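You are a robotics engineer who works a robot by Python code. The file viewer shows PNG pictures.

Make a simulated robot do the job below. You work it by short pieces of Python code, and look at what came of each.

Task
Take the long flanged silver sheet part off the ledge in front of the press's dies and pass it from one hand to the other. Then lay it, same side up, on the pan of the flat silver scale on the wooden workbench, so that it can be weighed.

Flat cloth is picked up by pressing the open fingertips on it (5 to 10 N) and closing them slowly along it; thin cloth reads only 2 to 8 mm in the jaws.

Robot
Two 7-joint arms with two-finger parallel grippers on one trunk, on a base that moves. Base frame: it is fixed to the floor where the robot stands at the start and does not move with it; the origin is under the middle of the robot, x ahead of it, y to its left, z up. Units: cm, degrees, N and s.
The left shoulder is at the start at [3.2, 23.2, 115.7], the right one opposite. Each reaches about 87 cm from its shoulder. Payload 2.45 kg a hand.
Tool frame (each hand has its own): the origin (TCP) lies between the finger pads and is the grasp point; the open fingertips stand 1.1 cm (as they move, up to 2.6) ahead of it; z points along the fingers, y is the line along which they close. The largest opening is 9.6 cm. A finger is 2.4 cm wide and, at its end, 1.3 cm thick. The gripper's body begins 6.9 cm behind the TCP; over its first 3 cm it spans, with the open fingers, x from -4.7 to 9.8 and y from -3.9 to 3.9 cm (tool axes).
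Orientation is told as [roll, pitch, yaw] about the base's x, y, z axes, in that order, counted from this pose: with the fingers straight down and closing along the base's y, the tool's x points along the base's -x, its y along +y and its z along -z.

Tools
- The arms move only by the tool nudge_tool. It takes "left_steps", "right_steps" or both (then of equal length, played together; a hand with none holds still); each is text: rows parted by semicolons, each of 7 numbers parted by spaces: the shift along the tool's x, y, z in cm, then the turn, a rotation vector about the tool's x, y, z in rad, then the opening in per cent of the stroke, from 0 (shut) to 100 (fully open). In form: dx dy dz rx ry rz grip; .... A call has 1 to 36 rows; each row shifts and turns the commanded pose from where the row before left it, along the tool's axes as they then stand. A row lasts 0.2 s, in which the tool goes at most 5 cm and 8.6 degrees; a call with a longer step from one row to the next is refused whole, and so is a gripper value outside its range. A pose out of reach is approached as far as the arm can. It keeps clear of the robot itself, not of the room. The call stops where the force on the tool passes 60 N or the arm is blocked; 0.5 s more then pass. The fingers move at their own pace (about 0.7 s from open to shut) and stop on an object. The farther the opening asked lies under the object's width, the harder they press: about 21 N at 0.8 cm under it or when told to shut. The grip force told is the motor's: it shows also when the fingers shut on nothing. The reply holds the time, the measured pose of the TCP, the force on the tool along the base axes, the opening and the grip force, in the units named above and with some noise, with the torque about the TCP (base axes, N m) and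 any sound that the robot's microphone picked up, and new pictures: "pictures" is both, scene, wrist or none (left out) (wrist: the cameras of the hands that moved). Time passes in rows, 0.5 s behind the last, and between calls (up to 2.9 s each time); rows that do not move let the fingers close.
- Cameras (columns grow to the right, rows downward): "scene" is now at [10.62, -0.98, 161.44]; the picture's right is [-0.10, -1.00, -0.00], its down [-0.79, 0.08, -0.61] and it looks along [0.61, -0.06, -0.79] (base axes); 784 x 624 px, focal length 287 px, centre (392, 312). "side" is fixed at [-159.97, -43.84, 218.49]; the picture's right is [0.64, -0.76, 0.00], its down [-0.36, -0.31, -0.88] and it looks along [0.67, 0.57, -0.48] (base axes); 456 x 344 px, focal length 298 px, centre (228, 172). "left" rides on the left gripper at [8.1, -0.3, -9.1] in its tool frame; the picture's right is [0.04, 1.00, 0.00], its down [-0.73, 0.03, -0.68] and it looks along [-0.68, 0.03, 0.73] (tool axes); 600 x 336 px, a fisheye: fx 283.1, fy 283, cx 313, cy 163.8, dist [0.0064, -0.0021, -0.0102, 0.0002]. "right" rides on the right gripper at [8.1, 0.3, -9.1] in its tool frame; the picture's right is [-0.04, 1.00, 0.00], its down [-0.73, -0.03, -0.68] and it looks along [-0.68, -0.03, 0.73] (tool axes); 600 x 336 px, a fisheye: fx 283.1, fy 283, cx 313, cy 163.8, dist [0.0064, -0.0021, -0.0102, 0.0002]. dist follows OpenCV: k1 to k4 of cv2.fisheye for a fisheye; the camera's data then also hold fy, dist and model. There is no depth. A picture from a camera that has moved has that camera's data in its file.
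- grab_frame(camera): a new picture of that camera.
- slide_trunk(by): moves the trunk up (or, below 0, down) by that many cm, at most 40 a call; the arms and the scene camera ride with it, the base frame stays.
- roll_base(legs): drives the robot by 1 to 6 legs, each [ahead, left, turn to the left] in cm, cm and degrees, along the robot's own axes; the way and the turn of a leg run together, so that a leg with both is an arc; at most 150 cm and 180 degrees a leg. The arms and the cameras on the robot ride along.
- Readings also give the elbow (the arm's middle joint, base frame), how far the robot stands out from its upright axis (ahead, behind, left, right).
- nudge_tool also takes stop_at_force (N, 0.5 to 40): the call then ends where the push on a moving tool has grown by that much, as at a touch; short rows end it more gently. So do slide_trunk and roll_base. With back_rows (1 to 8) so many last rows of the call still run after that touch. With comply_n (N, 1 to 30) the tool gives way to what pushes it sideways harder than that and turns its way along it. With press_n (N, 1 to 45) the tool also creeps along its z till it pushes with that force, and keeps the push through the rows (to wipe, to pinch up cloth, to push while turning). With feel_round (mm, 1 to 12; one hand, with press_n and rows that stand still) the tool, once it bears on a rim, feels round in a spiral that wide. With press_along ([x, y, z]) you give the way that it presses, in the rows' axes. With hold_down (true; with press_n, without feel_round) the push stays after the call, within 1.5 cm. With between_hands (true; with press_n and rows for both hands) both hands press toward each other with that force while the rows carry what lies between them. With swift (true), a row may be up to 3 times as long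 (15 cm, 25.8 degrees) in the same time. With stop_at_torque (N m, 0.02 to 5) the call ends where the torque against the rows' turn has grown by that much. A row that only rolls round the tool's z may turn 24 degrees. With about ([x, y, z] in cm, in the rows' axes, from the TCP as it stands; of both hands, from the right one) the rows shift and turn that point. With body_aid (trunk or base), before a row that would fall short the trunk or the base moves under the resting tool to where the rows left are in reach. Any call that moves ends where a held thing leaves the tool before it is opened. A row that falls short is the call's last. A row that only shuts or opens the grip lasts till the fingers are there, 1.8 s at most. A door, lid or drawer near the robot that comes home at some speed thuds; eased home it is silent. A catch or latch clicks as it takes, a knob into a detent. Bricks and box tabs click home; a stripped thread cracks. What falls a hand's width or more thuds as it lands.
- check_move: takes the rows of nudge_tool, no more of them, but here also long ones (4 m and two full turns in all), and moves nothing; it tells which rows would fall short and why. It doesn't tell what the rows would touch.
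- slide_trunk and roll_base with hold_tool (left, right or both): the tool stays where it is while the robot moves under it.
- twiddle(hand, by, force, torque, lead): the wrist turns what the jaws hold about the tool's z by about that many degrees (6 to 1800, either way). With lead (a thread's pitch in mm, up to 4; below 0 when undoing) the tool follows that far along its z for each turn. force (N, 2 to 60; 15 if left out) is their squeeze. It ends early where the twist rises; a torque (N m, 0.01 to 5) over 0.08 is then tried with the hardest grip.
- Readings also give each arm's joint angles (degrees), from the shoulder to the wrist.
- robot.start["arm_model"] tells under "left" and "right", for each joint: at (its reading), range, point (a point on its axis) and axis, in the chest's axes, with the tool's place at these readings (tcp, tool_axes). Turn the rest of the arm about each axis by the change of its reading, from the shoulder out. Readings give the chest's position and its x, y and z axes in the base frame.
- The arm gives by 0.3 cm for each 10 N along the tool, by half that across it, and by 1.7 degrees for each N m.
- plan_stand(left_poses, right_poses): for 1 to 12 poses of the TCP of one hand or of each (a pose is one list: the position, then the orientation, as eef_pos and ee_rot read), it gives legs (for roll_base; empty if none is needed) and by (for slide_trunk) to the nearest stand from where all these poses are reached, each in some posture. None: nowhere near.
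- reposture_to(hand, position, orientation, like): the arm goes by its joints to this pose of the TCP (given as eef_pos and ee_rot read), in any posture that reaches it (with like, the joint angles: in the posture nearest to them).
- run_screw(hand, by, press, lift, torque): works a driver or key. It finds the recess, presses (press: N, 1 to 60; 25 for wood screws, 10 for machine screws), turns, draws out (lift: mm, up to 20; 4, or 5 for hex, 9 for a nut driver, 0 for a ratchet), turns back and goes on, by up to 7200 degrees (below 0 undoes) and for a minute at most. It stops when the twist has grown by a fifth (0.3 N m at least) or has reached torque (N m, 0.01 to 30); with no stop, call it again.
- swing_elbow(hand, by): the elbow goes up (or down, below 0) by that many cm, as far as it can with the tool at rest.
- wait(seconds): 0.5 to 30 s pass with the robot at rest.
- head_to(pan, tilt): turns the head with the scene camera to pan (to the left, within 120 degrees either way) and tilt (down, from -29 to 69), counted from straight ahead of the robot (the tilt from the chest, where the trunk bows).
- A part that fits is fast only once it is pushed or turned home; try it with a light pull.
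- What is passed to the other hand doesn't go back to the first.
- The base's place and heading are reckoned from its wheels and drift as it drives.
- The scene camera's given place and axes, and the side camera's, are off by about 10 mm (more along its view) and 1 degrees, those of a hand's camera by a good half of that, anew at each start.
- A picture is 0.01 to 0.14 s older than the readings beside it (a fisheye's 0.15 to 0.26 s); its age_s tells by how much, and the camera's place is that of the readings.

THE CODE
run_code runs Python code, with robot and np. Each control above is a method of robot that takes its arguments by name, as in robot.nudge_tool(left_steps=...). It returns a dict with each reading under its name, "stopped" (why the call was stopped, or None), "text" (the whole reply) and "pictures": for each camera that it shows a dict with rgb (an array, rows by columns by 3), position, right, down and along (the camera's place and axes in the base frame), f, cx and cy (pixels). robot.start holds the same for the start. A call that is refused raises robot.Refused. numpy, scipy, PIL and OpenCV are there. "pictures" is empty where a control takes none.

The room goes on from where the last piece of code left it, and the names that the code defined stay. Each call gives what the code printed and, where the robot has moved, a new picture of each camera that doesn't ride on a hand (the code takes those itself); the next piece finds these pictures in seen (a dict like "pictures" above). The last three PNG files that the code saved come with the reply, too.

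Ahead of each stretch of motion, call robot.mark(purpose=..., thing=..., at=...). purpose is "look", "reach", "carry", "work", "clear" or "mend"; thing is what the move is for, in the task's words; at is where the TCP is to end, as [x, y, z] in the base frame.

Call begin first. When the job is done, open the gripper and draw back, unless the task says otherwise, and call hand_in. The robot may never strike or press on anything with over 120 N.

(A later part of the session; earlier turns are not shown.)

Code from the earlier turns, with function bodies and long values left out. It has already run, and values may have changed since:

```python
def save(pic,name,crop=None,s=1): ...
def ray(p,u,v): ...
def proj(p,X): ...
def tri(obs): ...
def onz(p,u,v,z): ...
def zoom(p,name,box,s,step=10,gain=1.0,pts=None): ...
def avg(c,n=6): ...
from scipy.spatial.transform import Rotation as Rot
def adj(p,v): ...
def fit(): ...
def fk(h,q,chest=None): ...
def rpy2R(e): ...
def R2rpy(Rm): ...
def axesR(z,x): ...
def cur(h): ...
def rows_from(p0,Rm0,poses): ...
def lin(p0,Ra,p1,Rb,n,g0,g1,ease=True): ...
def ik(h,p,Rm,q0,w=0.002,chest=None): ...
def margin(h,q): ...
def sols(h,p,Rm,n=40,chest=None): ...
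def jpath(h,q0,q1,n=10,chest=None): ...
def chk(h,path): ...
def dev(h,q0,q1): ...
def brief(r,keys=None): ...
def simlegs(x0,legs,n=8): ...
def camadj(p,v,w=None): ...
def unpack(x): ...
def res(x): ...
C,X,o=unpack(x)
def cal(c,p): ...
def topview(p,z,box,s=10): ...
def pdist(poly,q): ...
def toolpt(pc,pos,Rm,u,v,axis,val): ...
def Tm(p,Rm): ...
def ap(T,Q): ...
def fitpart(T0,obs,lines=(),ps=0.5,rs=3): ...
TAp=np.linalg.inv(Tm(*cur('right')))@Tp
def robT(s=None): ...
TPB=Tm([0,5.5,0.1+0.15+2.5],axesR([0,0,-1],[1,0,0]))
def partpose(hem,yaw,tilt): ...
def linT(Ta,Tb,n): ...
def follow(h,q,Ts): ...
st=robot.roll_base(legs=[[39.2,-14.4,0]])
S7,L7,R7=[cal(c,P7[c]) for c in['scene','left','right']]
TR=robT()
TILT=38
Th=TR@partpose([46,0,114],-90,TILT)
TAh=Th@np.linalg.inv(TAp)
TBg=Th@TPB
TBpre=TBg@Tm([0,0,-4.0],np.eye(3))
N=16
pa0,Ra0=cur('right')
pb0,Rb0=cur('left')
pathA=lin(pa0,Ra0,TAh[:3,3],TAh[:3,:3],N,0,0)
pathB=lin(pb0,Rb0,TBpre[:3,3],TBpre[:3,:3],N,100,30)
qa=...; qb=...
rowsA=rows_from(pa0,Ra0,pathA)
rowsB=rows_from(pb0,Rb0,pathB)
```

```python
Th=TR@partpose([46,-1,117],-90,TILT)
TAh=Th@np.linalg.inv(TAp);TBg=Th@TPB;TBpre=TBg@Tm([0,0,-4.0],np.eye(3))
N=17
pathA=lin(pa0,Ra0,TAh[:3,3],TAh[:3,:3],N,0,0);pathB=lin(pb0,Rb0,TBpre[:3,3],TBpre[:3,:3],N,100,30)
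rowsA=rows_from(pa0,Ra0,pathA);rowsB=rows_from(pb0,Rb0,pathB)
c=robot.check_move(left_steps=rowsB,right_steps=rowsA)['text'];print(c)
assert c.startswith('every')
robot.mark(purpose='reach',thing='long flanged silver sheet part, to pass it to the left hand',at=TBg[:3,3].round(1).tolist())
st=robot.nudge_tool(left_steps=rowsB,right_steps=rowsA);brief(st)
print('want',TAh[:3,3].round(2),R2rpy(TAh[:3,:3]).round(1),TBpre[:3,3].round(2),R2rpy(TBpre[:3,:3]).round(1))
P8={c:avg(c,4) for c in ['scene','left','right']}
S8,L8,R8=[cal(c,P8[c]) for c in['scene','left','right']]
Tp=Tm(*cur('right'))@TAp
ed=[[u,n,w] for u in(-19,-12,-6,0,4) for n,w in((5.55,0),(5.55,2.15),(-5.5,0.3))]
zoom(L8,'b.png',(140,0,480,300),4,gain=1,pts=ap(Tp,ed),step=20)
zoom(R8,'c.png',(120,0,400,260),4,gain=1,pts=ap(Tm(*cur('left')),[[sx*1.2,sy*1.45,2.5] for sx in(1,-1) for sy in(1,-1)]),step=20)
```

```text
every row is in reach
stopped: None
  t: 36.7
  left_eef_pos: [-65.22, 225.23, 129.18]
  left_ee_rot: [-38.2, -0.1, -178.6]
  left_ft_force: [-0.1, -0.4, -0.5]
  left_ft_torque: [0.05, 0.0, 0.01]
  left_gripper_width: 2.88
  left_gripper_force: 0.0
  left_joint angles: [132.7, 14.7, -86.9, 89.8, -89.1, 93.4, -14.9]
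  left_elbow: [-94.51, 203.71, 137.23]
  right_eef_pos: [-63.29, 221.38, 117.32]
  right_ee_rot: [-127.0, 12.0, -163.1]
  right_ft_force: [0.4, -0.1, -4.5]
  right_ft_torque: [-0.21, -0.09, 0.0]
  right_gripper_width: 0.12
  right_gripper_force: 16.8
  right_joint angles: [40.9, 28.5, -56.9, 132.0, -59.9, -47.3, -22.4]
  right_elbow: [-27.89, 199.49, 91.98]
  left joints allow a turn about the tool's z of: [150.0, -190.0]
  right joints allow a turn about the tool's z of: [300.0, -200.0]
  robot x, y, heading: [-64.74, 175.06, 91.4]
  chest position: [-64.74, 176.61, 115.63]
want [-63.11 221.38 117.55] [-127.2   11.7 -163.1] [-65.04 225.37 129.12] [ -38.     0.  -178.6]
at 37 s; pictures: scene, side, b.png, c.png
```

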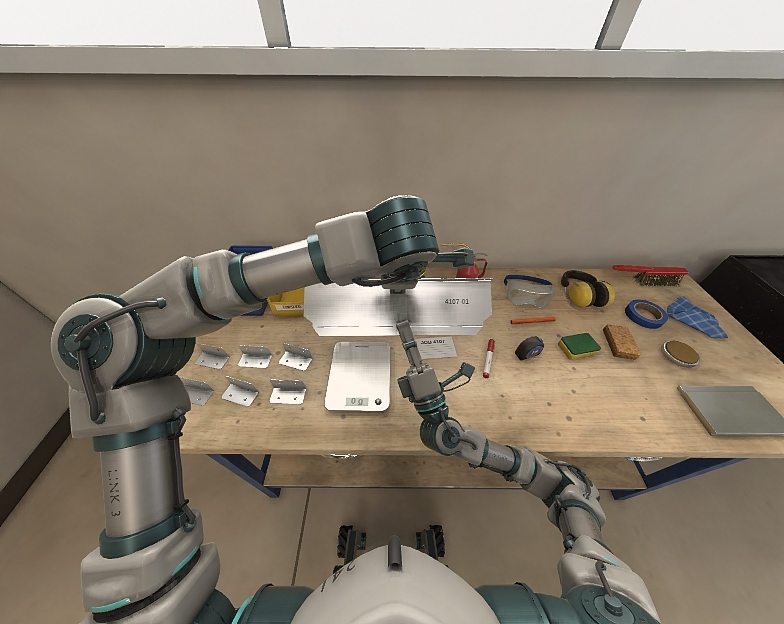

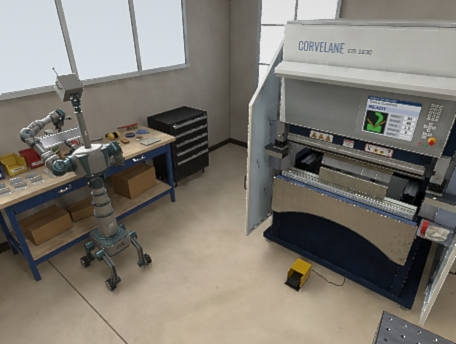

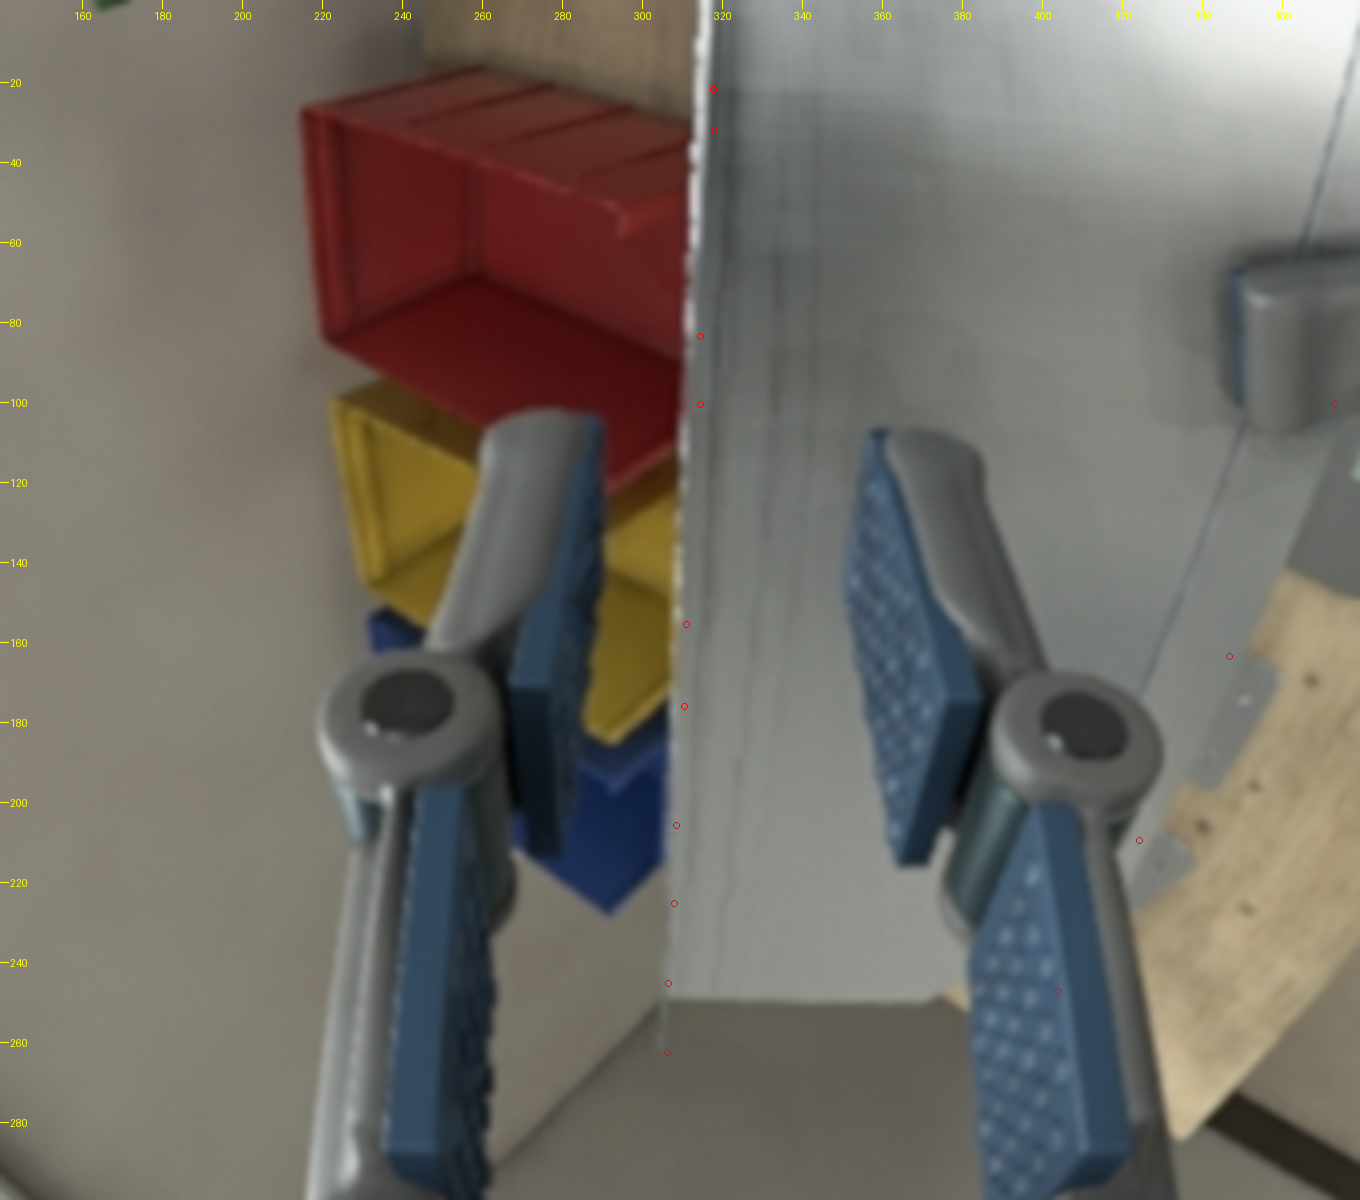

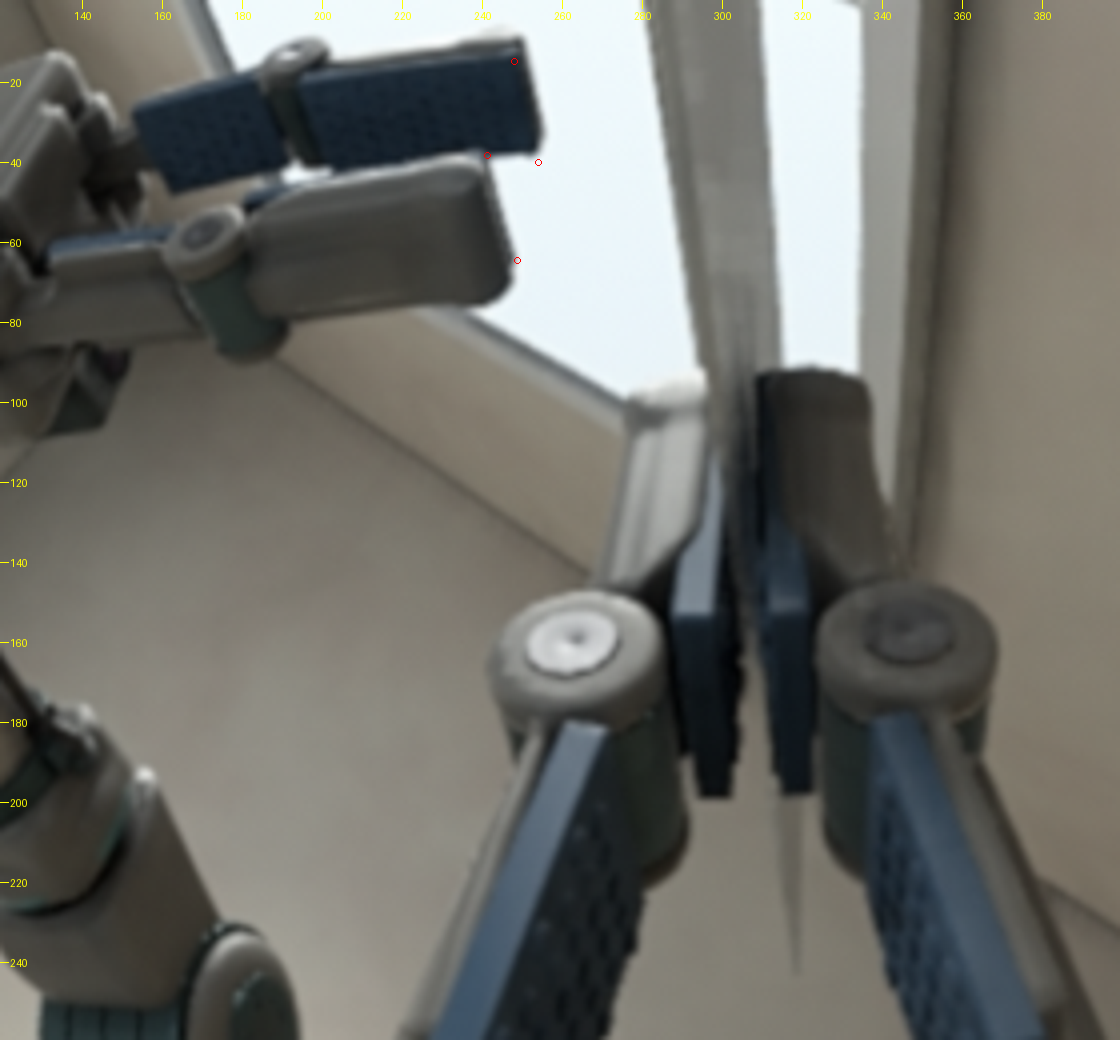

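```python
pos,Rm=cur('left');TB=Tm(pos,Rm)
print('tips',toolpt(L8,pos,Rm,290,103.5,0,1.2),toolpt(L8,pos,Rm,357,107,0,1.2),'far',toolpt(L8,pos,Rm,290.5,140,0,-1.2),toolpt(L8,pos,Rm,350,146,0,-1.2),'rear',toolpt(L8,pos,Rm,277,171,0,1.2),toolpt(L8,pos,Rm,376,174,0,1.2))
Tpb=np.linalg.inv(TB)@Tp
print('pred flange top, root in B',ap(Tpb,[[0,5.5,2.15],[0,5.5,0.1],[-19,5.5,2.15],[5,5.5,2.15]]).round(2))
zt=ap(Tpb,[0,5.5,2.15])[0][2]
for u,v in((315.3,10),(312.7,45),(311,80),(308.7,145),(306.5,215),(305.2,262)): print(toolpt(L8,pos,Rm,u,v,2,zt))
print('end root',toolpt(L8,pos,Rm,306,249,2,zt+2.05),toolpt(L8,pos,Rm,372,250,2,zt+2.05))
# gap from the right camera, in the part frame
pp_,Rp_=Tp[:3,3],Tp[:3,:3]
nB=ap(np.linalg.inv(Tp)@TB,[[0,1.45,2.5],[0,-1.45,2.5]]);print(nB.round(2))
nf=nB[:,1].max();nn=nB[:,1].min()
print('far tip',toolpt(R8,pp_,Rp_,250.5,11,1,nf),toolpt(R8,pp_,Rp_,255.3,37,1,nf),'near tip',toolpt(R8,pp_,Rp_,241.5,38,1,nn),toolpt(R8,pp_,Rp_,248,65,1,nn))
print('underside at flange',[toolpt(R8,pp_,Rp_,u,v,1,5.45) for u,v in((309.7,10),(312,45),(314.5,85))])
zoom(R8,'c.png',(230,0,340,110),10,gain=1)
zoom(L8,'b.png',(280,0,350,280),5,gain=1)
```

```text
tips [ 1.2  -1.18  2.42] [1.2  1.95 2.37] far [-1.2  -1.18  2.75] [-1.2   1.92  2.43] rear [ 1.2  -1.33 -2.09] [ 1.2   2.08 -2.08]
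pred flange top, root in B [[ -0.04   0.08   4.94]
 [ -0.02   0.1    6.99]
 [-19.04   0.16   5.05]
 [  4.96   0.06   4.92]]
[ 5.1  -0.18  4.94]
[ 3.25 -0.22  4.94]
[ 1.25 -0.22  4.94]
[-3.25 -0.18  4.94]
[-10.48  -0.1    4.94]
[-1.868e+01 -1.000e-02  4.940e+00]
end root [-19.46   0.06   6.99] [-19.61   7.52   6.99]
[[0.04 4.12 4.59]
 [0.06 7.02 4.6 ]]
far tip [1.57 7.02 4.36] [-0.85  7.02  4.45] near tip [1.26 4.12 4.57] [-1.18  4.12  4.66]
underside at flange [array([2.19, 5.45, 0.1 ]), array([-0.8 ,  5.45,  0.1 ]), array([-5.02,  5.45,  0.1 ])]
at 37 s; pictures: c.png, b.png
```

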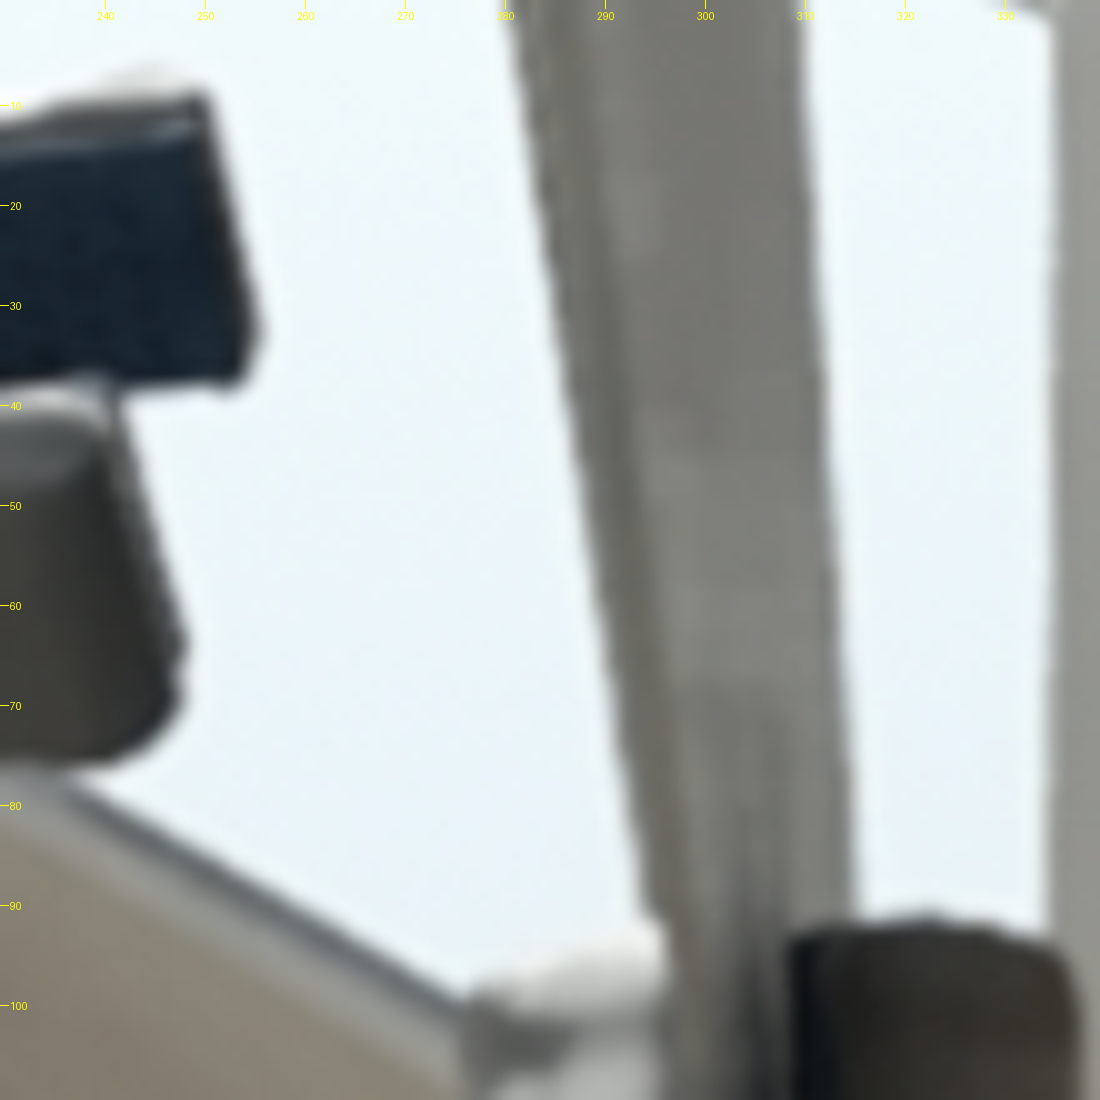

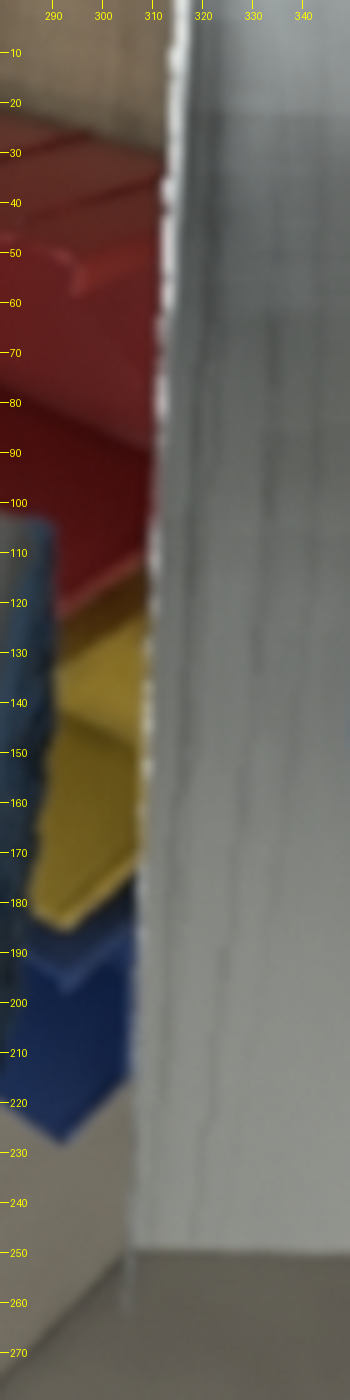

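```python
def rel(steps): return '; '.join(' '.join('%.4f'%v for v in r) for r in steps)
dz=np.array([0.5,0.9,1.1,0.9,0.5,0.2]);dy=np.array([-.15,-.15,-.15,0,0,0])
robot.mark(purpose='reach',thing='long flanged silver sheet part, to pass it to the left hand',at=ap(TB,[0,-.45,4.1])[0].round(1).tolist())
st=robot.nudge_tool(left_steps=rel([[0,a,b,0,0,0,g] for a,b,g in zip(dy,dz,[30,30,28,25,22,22])]),stop_at_force=3);brief(st)
P9={c:avg(c,4) for c in ['left','right']}
L9,R9=[cal(c,P9[c]) for c in['left','right']]
zoom(R9,'c.png',(220,0,340,110),9,gain=1.2)
zoom(L9,'b.png',(250,60,400,240),6,gain=1.1)
```

```text
stopped: None
  t: 39.0
  left_eef_pos: [-65.09, 227.99, 126.26]
  left_ee_rot: [-38.0, 0.1, -178.3]
  left_ft_force: [-0.8, 0.5, -0.2]
  left_ft_torque: [-0.01, -0.01, 0.0]
  left_gripper_width: 2.05
  left_gripper_force: 0.1
  left_joint angles: [129.2, 14.4, -89.1, 88.5, -92.3, 90.3, -15.7]
  left_elbow: [-94.53, 204.66, 135.91]
  right_eef_pos: [-63.29, 221.39, 117.31]
  right_ee_rot: [-127.0, 12.0, -163.1]
  right_ft_force: [0.1, -0.9, -4.6]
  right_ft_torque: [-0.22, -0.12, 0.0]
  right_gripper_width: 0.12
  right_gripper_force: 17.2
  right_joint angles: [40.9, 28.5, -56.9, 132.0, -59.9, -47.3, -22.4]
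  right_elbow: [-27.89, 199.49, 91.98]
  left joints allow a turn about the tool's z of: [150.0, -190.0]
  robot x, y, heading: [-64.73, 175.06, 91.4]
  chest position: [-64.74, 176.64, 115.63]
at 39 s; pictures: scene, side, c.png, b.png
```

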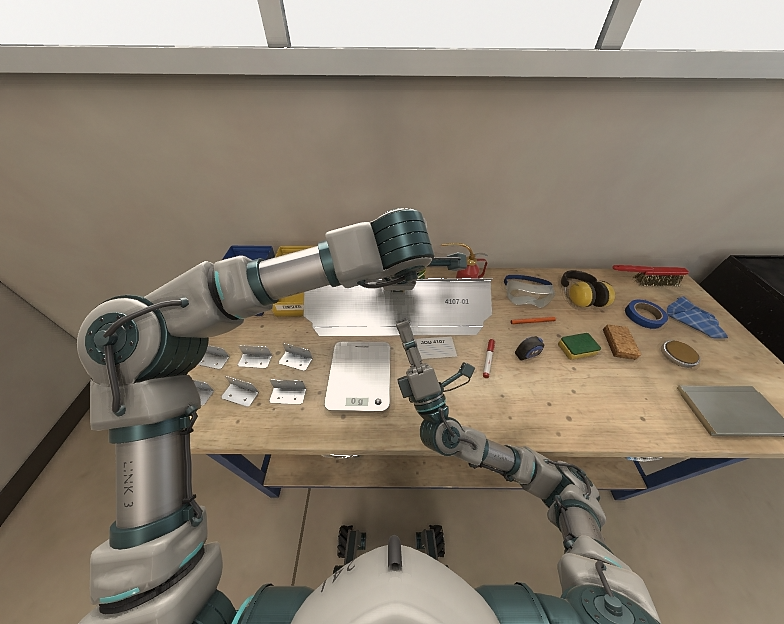

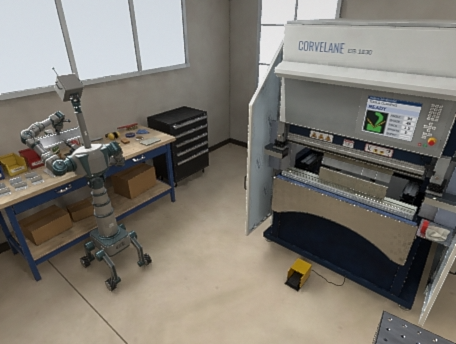

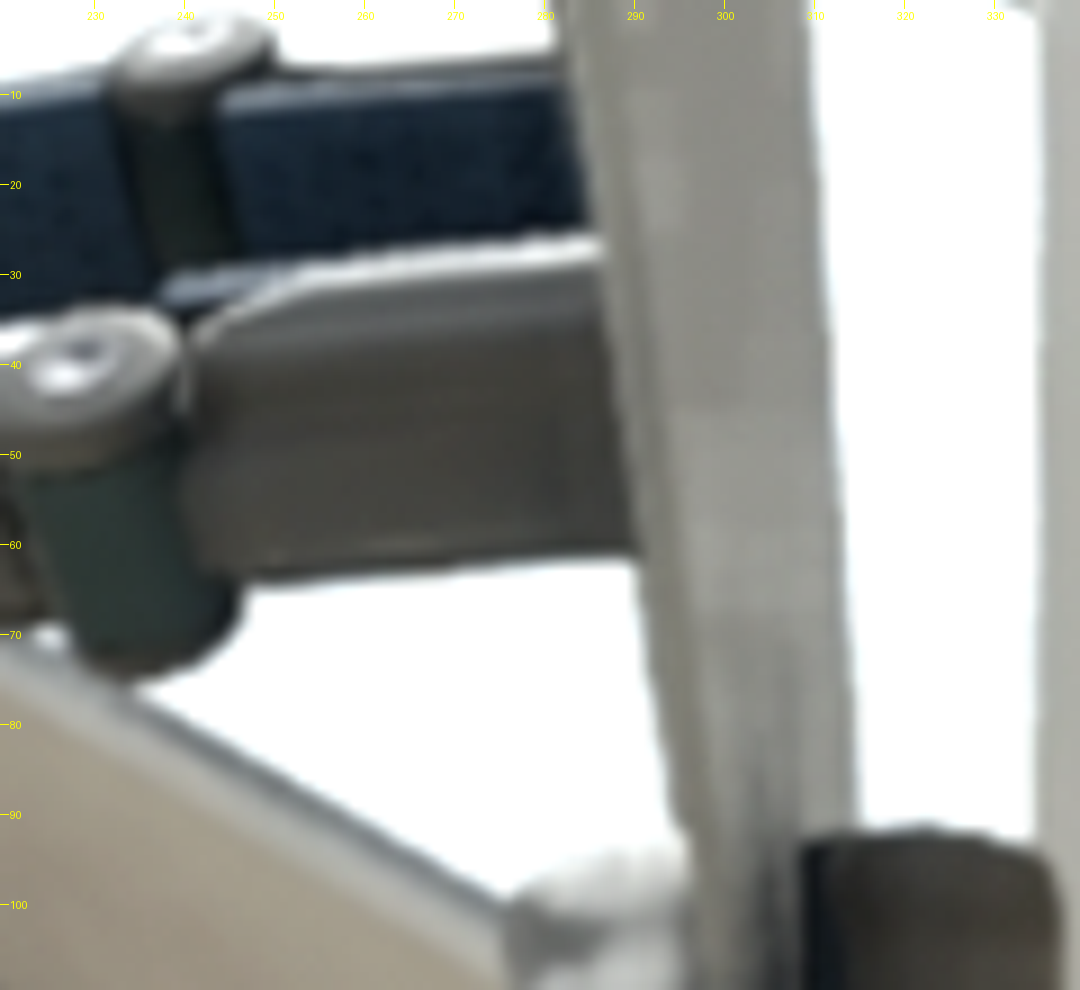

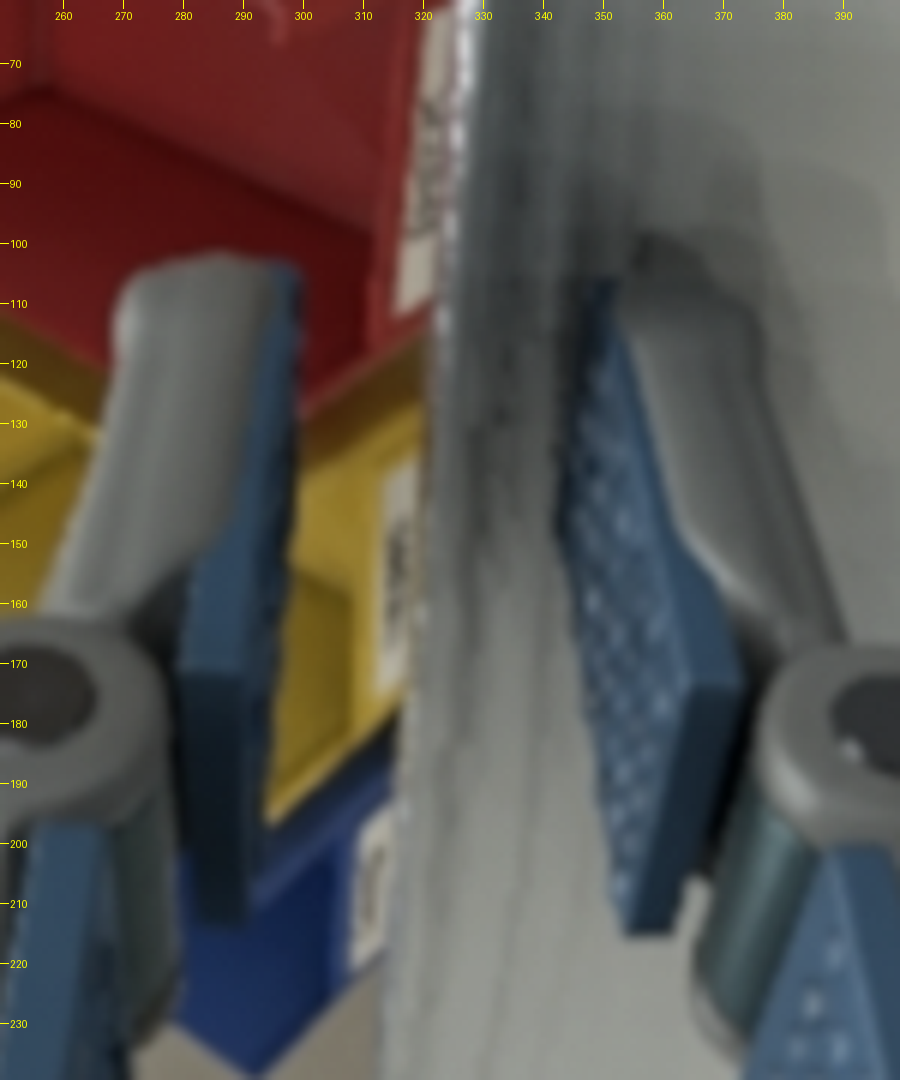

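```python
st=robot.nudge_tool(left_steps='0 -0.13 0.27 0 0 0 21; 0 0 0 0 0 0 21; 0 0 0 0 0 0 0',right_steps='0 0 0 0 0 0 0; 0 0 0 0 0 0 0; 0 0 0 0 0 0 0');brief(st)
P10={c:avg(c,4) for c in ['left','right']}
L10,R10=[cal(c,P10[c]) for c in['left','right']]
zoom(R10,'c.png',(220,0,340,110),9,gain=1.2)
zoom(L10,'b.png',(250,60,400,240),6,gain=1.1)
```

```text
stopped: None
  t: 40.2
  left_eef_pos: [-65.35, 228.22, 126.05]
  left_ee_rot: [-37.9, 0.1, -178.4]
  left_ft_force: [0.8, -1.1, 0.2]
  left_mean force: [0.31, -0.67, -0.14]
  left_ft_torque: [-0.04, -0.03, 0.08]
  left_gripper_width: 0.12
  left_gripper_force: 17.3
  left_joint angles: [128.9, 14.3, -89.2, 88.2, -92.4, 90.2, -15.9]
  left_elbow: [-94.15, 205.0, 135.48]
  right_eef_pos: [-63.29, 221.42, 117.35]
  right_ee_rot: [-127.2, 12.0, -163.3]
  right_ft_force: [-0.5, 1.9, -2.9]
  right_mean force: [-0.5, 0.83, -3.7]
  right_ft_torque: [-0.16, -0.05, -0.06]
  right_gripper_width: 0.12
  right_gripper_force: 17.3
  right_joint angles: [40.9, 28.4, -56.9, 131.9, -59.9, -47.4, -22.5]
  right_elbow: [-28.2, 199.31, 92.06]
  left joints allow a turn about the tool's z of: [150.0, -190.0]
  right joints allow a turn about the tool's z of: [300.0, -200.0]
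  robot x, y, heading: [-64.73, 175.06, 91.4]
  chest position: [-64.73, 176.63, 115.63]
at 40 s; pictures: scene, side, c.png, b.png
```

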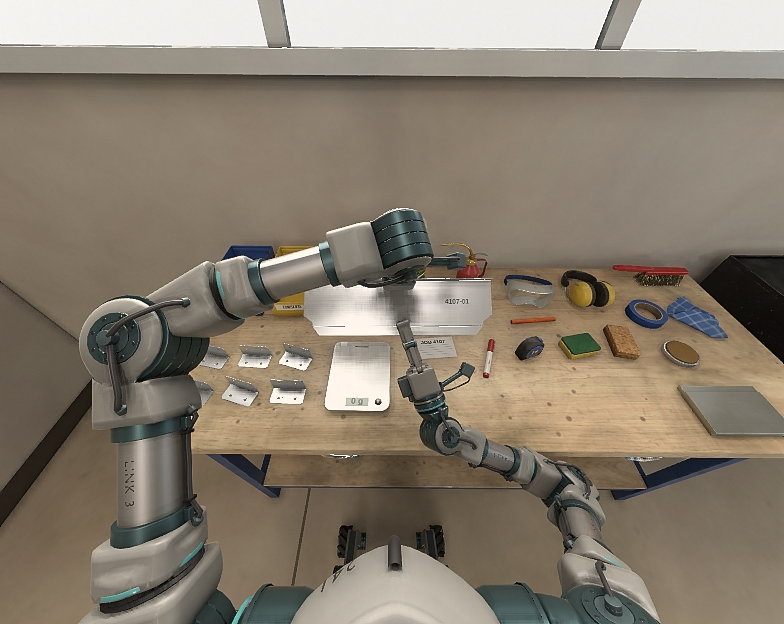

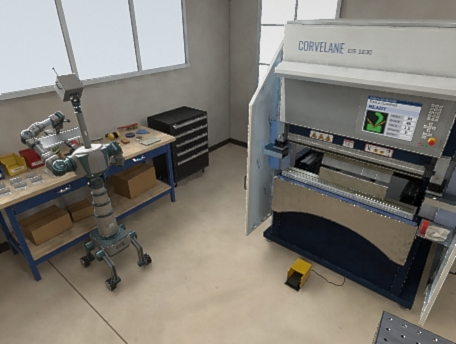

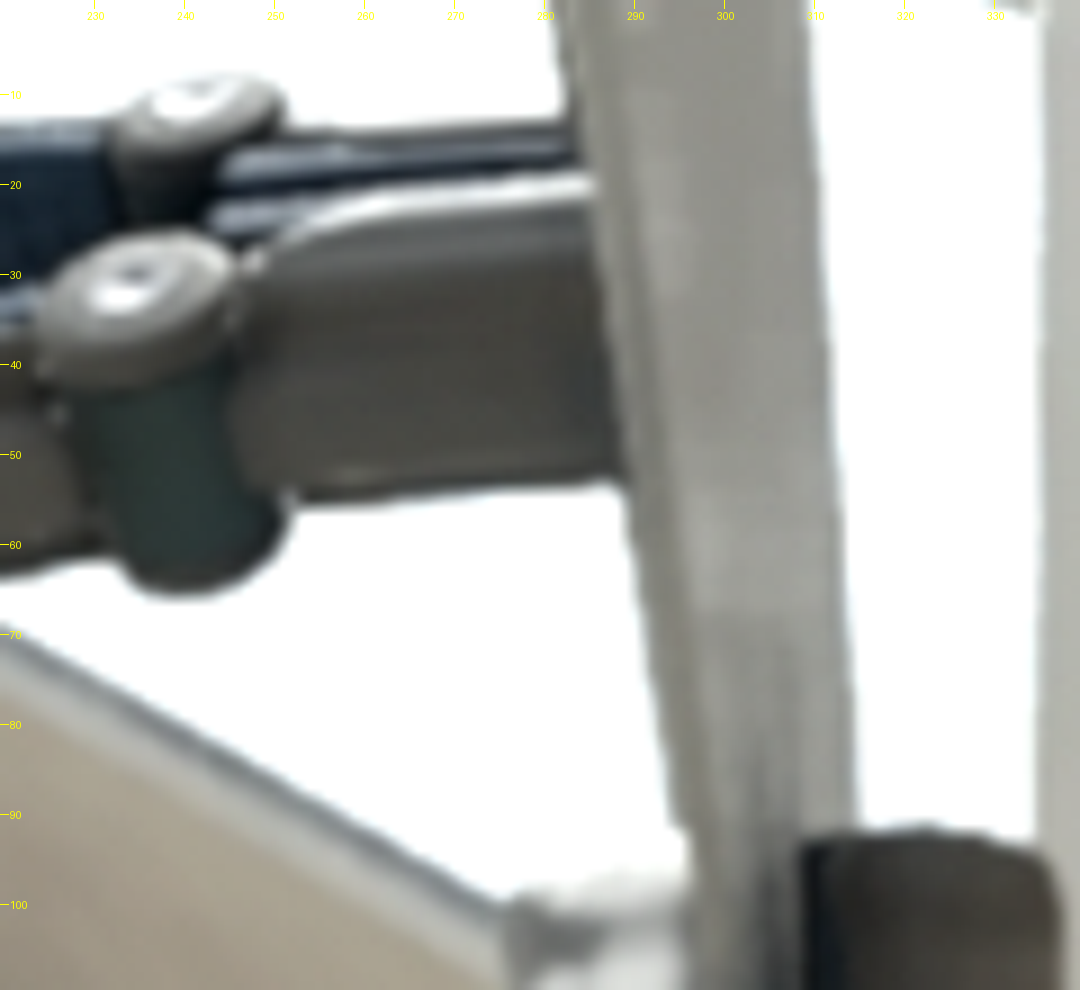

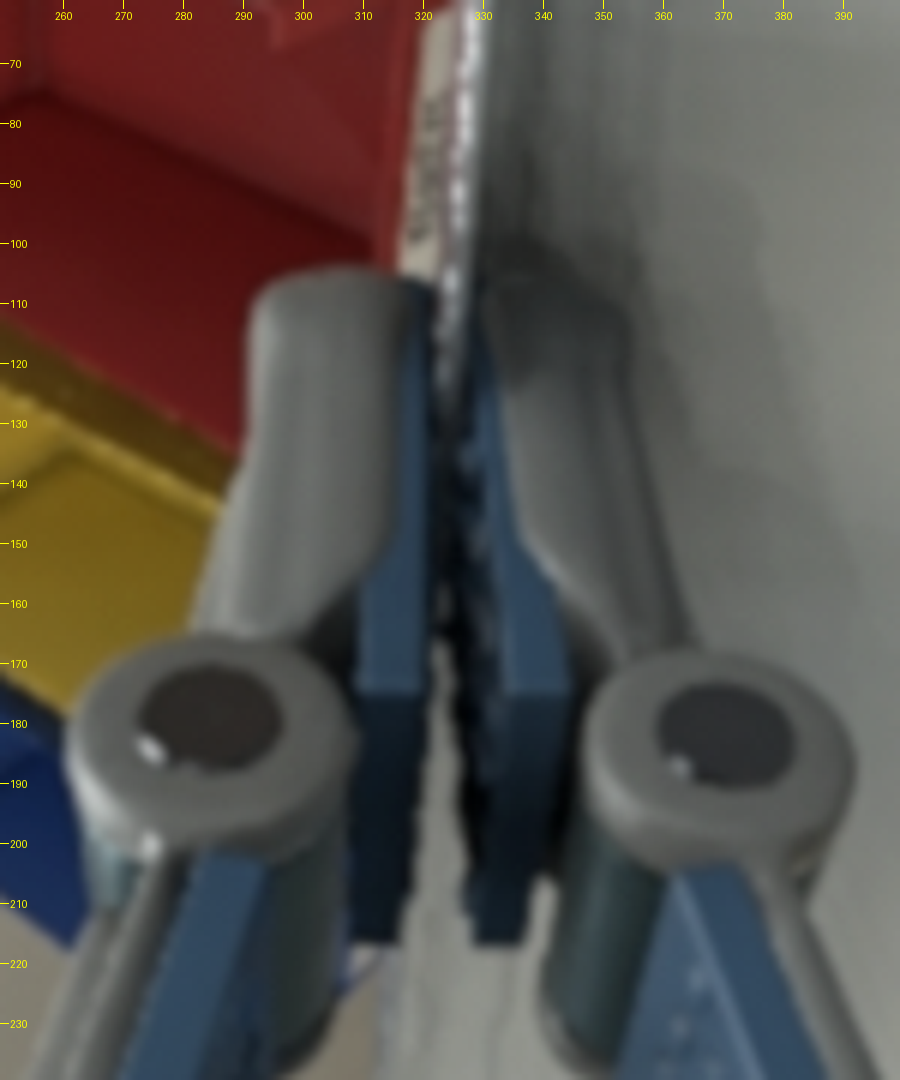

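```python
robot.mark(purpose='clear',thing='long flanged silver sheet part, passed to the left hand',at=cur('right')[0].round(1).tolist())
gs=[5,12,24,24,24]
st=robot.nudge_tool(right_steps=rel([[0,0,0,0,0,0,g] for g in gs]),left_steps=rel([[0]*7]*len(gs)));brief(st)
P11={c:avg(c,3) for c in ['left','right','scene']}
L11,R11,S11=[cal(c,P11[c]) for c in['left','right','scene']]
zoom(R11,'c.png',(200,0,420,260),4,gain=1.2,step=20)
zoom(L11,'b.png',(250,0,550,280),4,gain=1.1,step=20)
```

```text
stopped: None
  t: 42.4
  left_eef_pos: [-65.24, 228.32, 126.07]
  left_ee_rot: [-38.0, 0.0, -178.4]
  left_ft_force: [1.4, -0.2, -0.4]
  left_mean force: [0.04, -0.16, -0.13]
  left_ft_torque: [0.09, 0.02, 0.01]
  left_gripper_width: 0.12
  left_gripper_force: 17.7
  left_joint angles: [129.0, 14.4, -89.2, 88.2, -92.6, 90.1, -16.0]
  left_elbow: [-94.26, 205.04, 135.54]
  right_eef_pos: [-63.31, 221.33, 117.34]
  right_ee_rot: [-127.2, 11.9, -163.3]
  right_ft_force: [0.6, 0.1, -0.3]
  right_mean force: [-0.05, 0.29, -0.55]
  right_ft_torque: [-0.01, 0.0, 0.0]
  right_gripper_width: 2.28
  right_gripper_force: 0.0
  right_joint angles: [40.6, 28.3, -56.9, 132.0, -60.2, -47.4, -22.4]
  right_elbow: [-28.13, 199.6, 91.7]
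  left joints allow a turn about the tool's z of: [150.0, -190.0]
  right joints allow a turn about the tool's z of: [300.0, -200.0]
  robot x, y, heading: [-64.73, 175.06, 91.4]
  chest position: [-64.73, 176.64, 115.63]
at 42 s; pictures: scene, side, c.png, b.png
```

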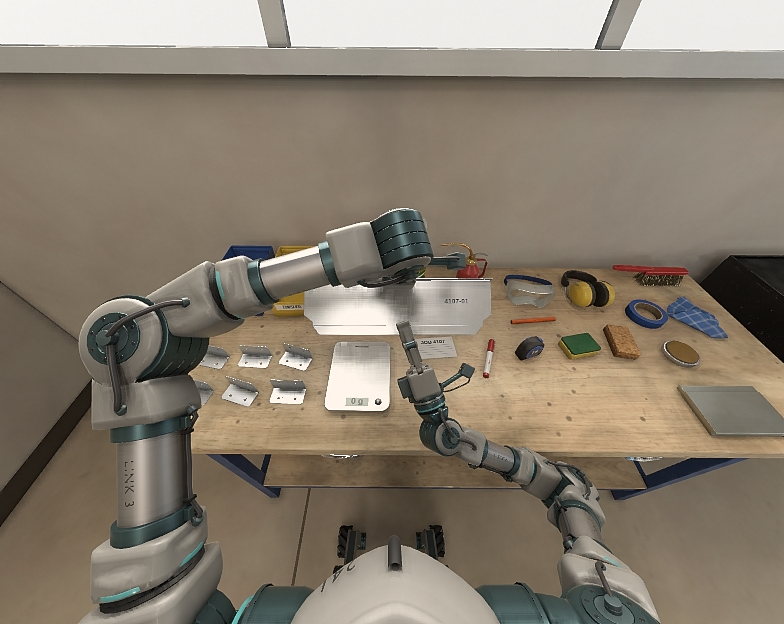

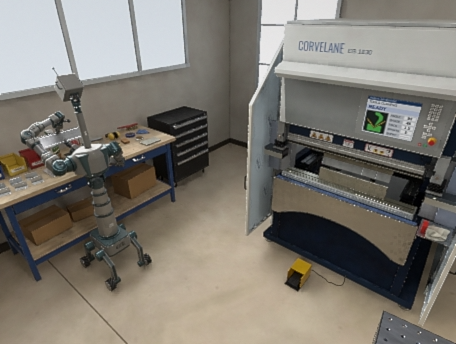

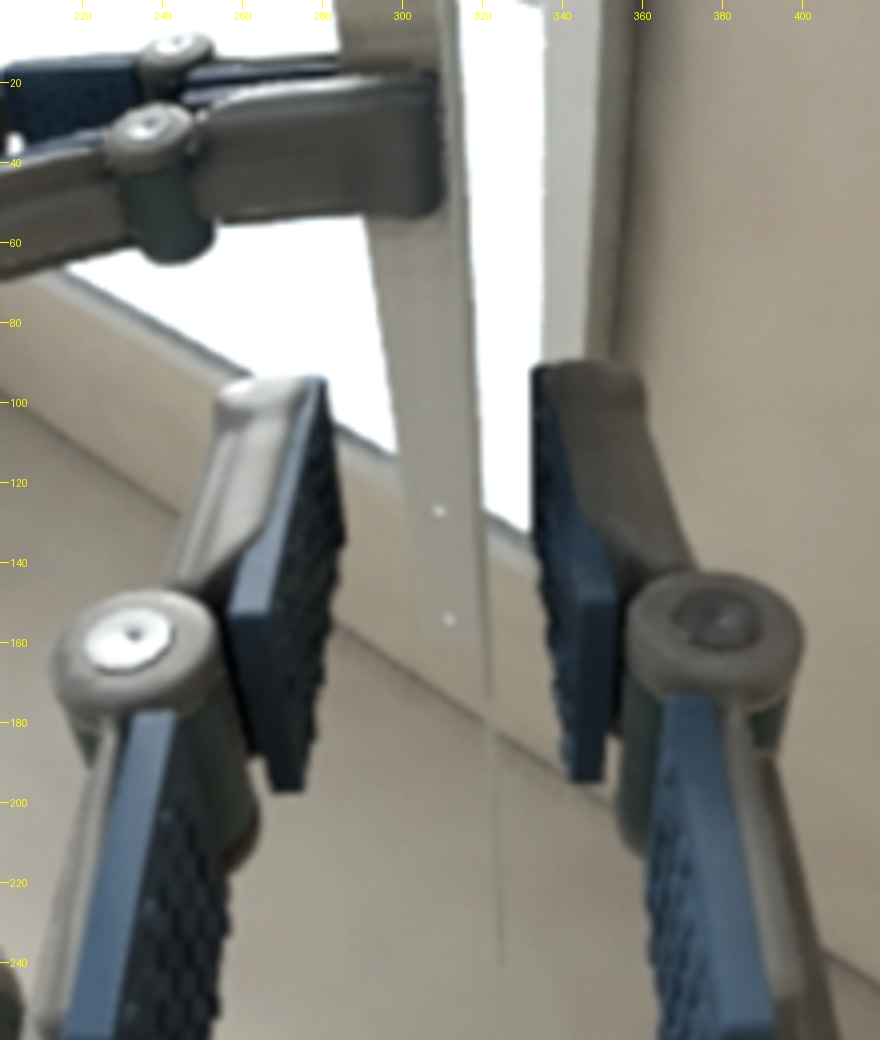

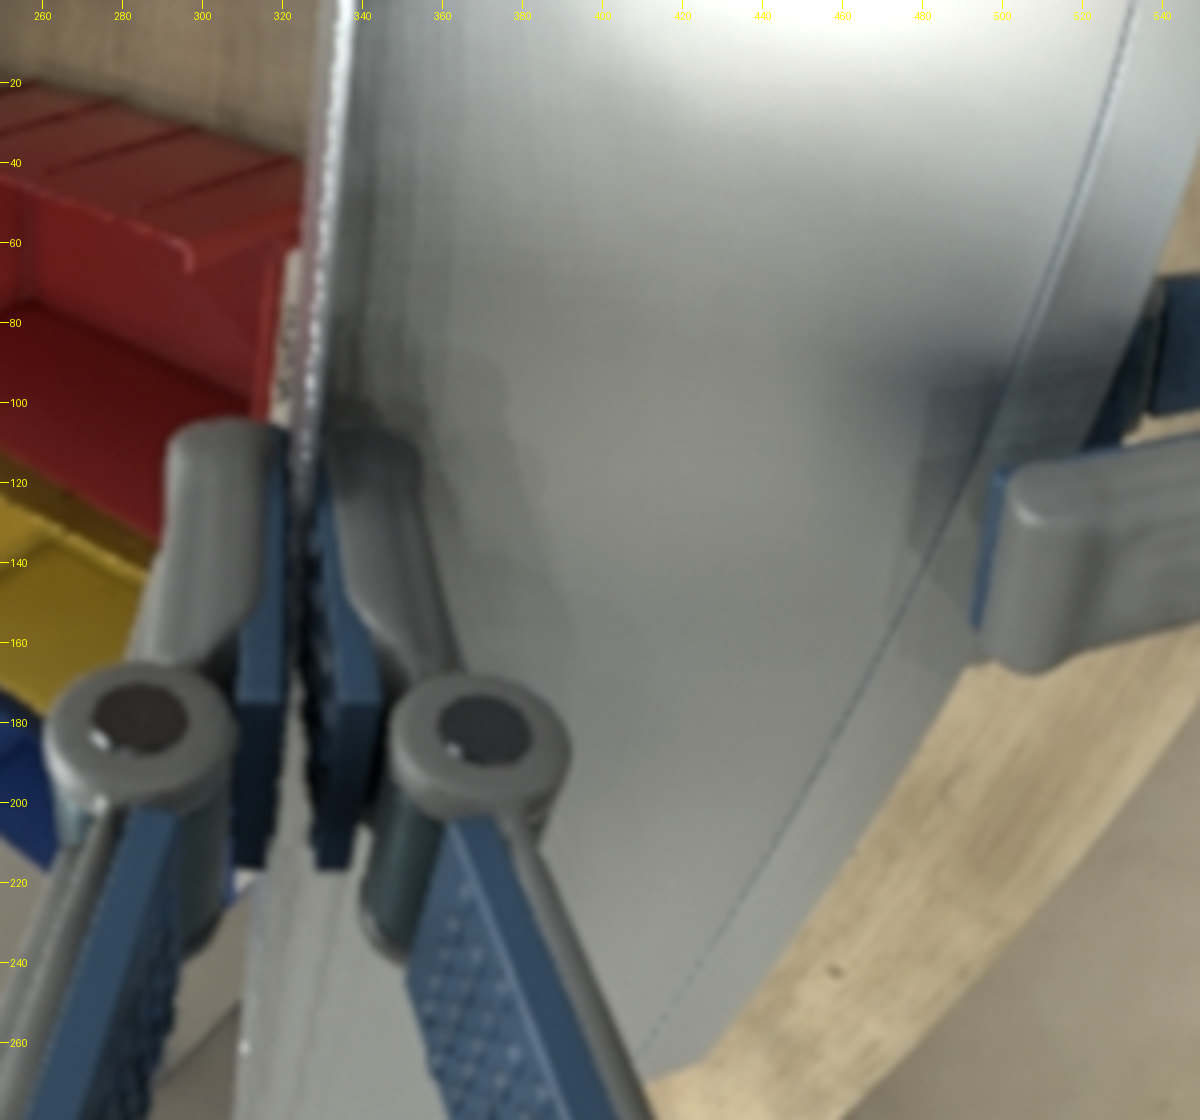

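```python
print(st['text'])
st=robot.wait(seconds=1.0);brief(st)
P12={c:avg(c,3) for c in ['left','right']}
L12,R12=[cal(c,P12[c]) for c in['left','right']]
zoom(R12,'c.png',(200,0,420,260),4,gain=1.2,step=20)
zoom(L12,'b.png',(250,0,550,280),4,gain=1.1,step=20)
```

```text
t: 42.4
left_eef_pos: [-65.24, 228.32, 126.07]
left_ee_rot: [-38.0, 0.0, -178.4]
left_ft_force: [1.4, -0.2, -0.4]
left_mean force: [0.04, -0.16, -0.13]
left_ft_torque: [0.09, 0.02, 0.01]
left_gripper_width: 0.12
left_gripper_force: 17.7
left_joint angles: [129.0, 14.4, -89.2, 88.2, -92.6, 90.1, -16.0]
left_elbow: [-94.26, 205.04, 135.54]
right_eef_pos: [-63.31, 221.33, 117.34]
right_ee_rot: [-127.2, 11.9, -163.3]
right_ft_force: [0.6, 0.1, -0.3]
right_mean force: [-0.05, 0.29, -0.55]
right_ft_torque: [-0.01, 0.0, 0.0]
right_gripper_width: 2.28
right_gripper_force: 0.0
right_joint angles: [40.6, 28.3, -56.9, 132.0, -60.2, -47.4, -22.4]
right_elbow: [-28.13, 199.6, 91.7]
left joints allow a turn about the tool's z of: [150.0, -190.0]
right joints allow a turn about the tool's z of: [300.0, -200.0]
trunk travel left (down, up): [-32.5, 24.2]
robot x, y, heading: [-64.73, 175.06, 91.4]
stands out: [56.0, 31.3, 34.8, 44.9]
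chest position: [-64.73, 176.64, 115.63]
chest axes: [[-0.0247, 0.9978, -0.0615], [-0.9997, -0.0247, 0.0006], [-0.0009, 0.0615, 0.9981]]
head pan, tilt: [0.0, 47.1]
stopped: None
  t: 43.4
  left_eef_pos: [-65.24, 228.32, 126.07]
  left_ee_rot: [-38.0, 0.0, -178.4]
  left_ft_force: [1.0, 0.1, 0.6]
  left_mean force: [0.12, 0.02, -0.06]
  left_ft_torque: [0.06, 0.01, -0.01]
  left_gripper_width: 0.12
  left_gripper_force: 17.6
  left_joint angles: [129.0, 14.4, -89.3, 88.2, -92.6, 90.1, -16.0]
  left_elbow: [-94.26, 205.04, 135.54]
  right_eef_pos: [-63.31, 221.33, 117.34]
  right_ee_rot: [-127.2, 11.9, -163.3]
  right_ft_force: [-0.8, 0.4, -0.7]
  right_mean force: [0.19, -0.02, 0.05]
  right_ft_torque: [-0.03, 0.01, 0.05]
  right_gripper_width: 2.28
  right_gripper_force: 0.0
  right_joint angles: [40.6, 28.3, -56.9, 132.0, -60.2, -47.4, -22.4]
  right_elbow: [-28.13, 199.6, 91.7]
  robot x, y, heading: [-64.73, 175.06, 91.4]
  chest position: [-64.73, 176.63, 115.63]
at 43 s; pictures: scene, side, c.png, b.png
```

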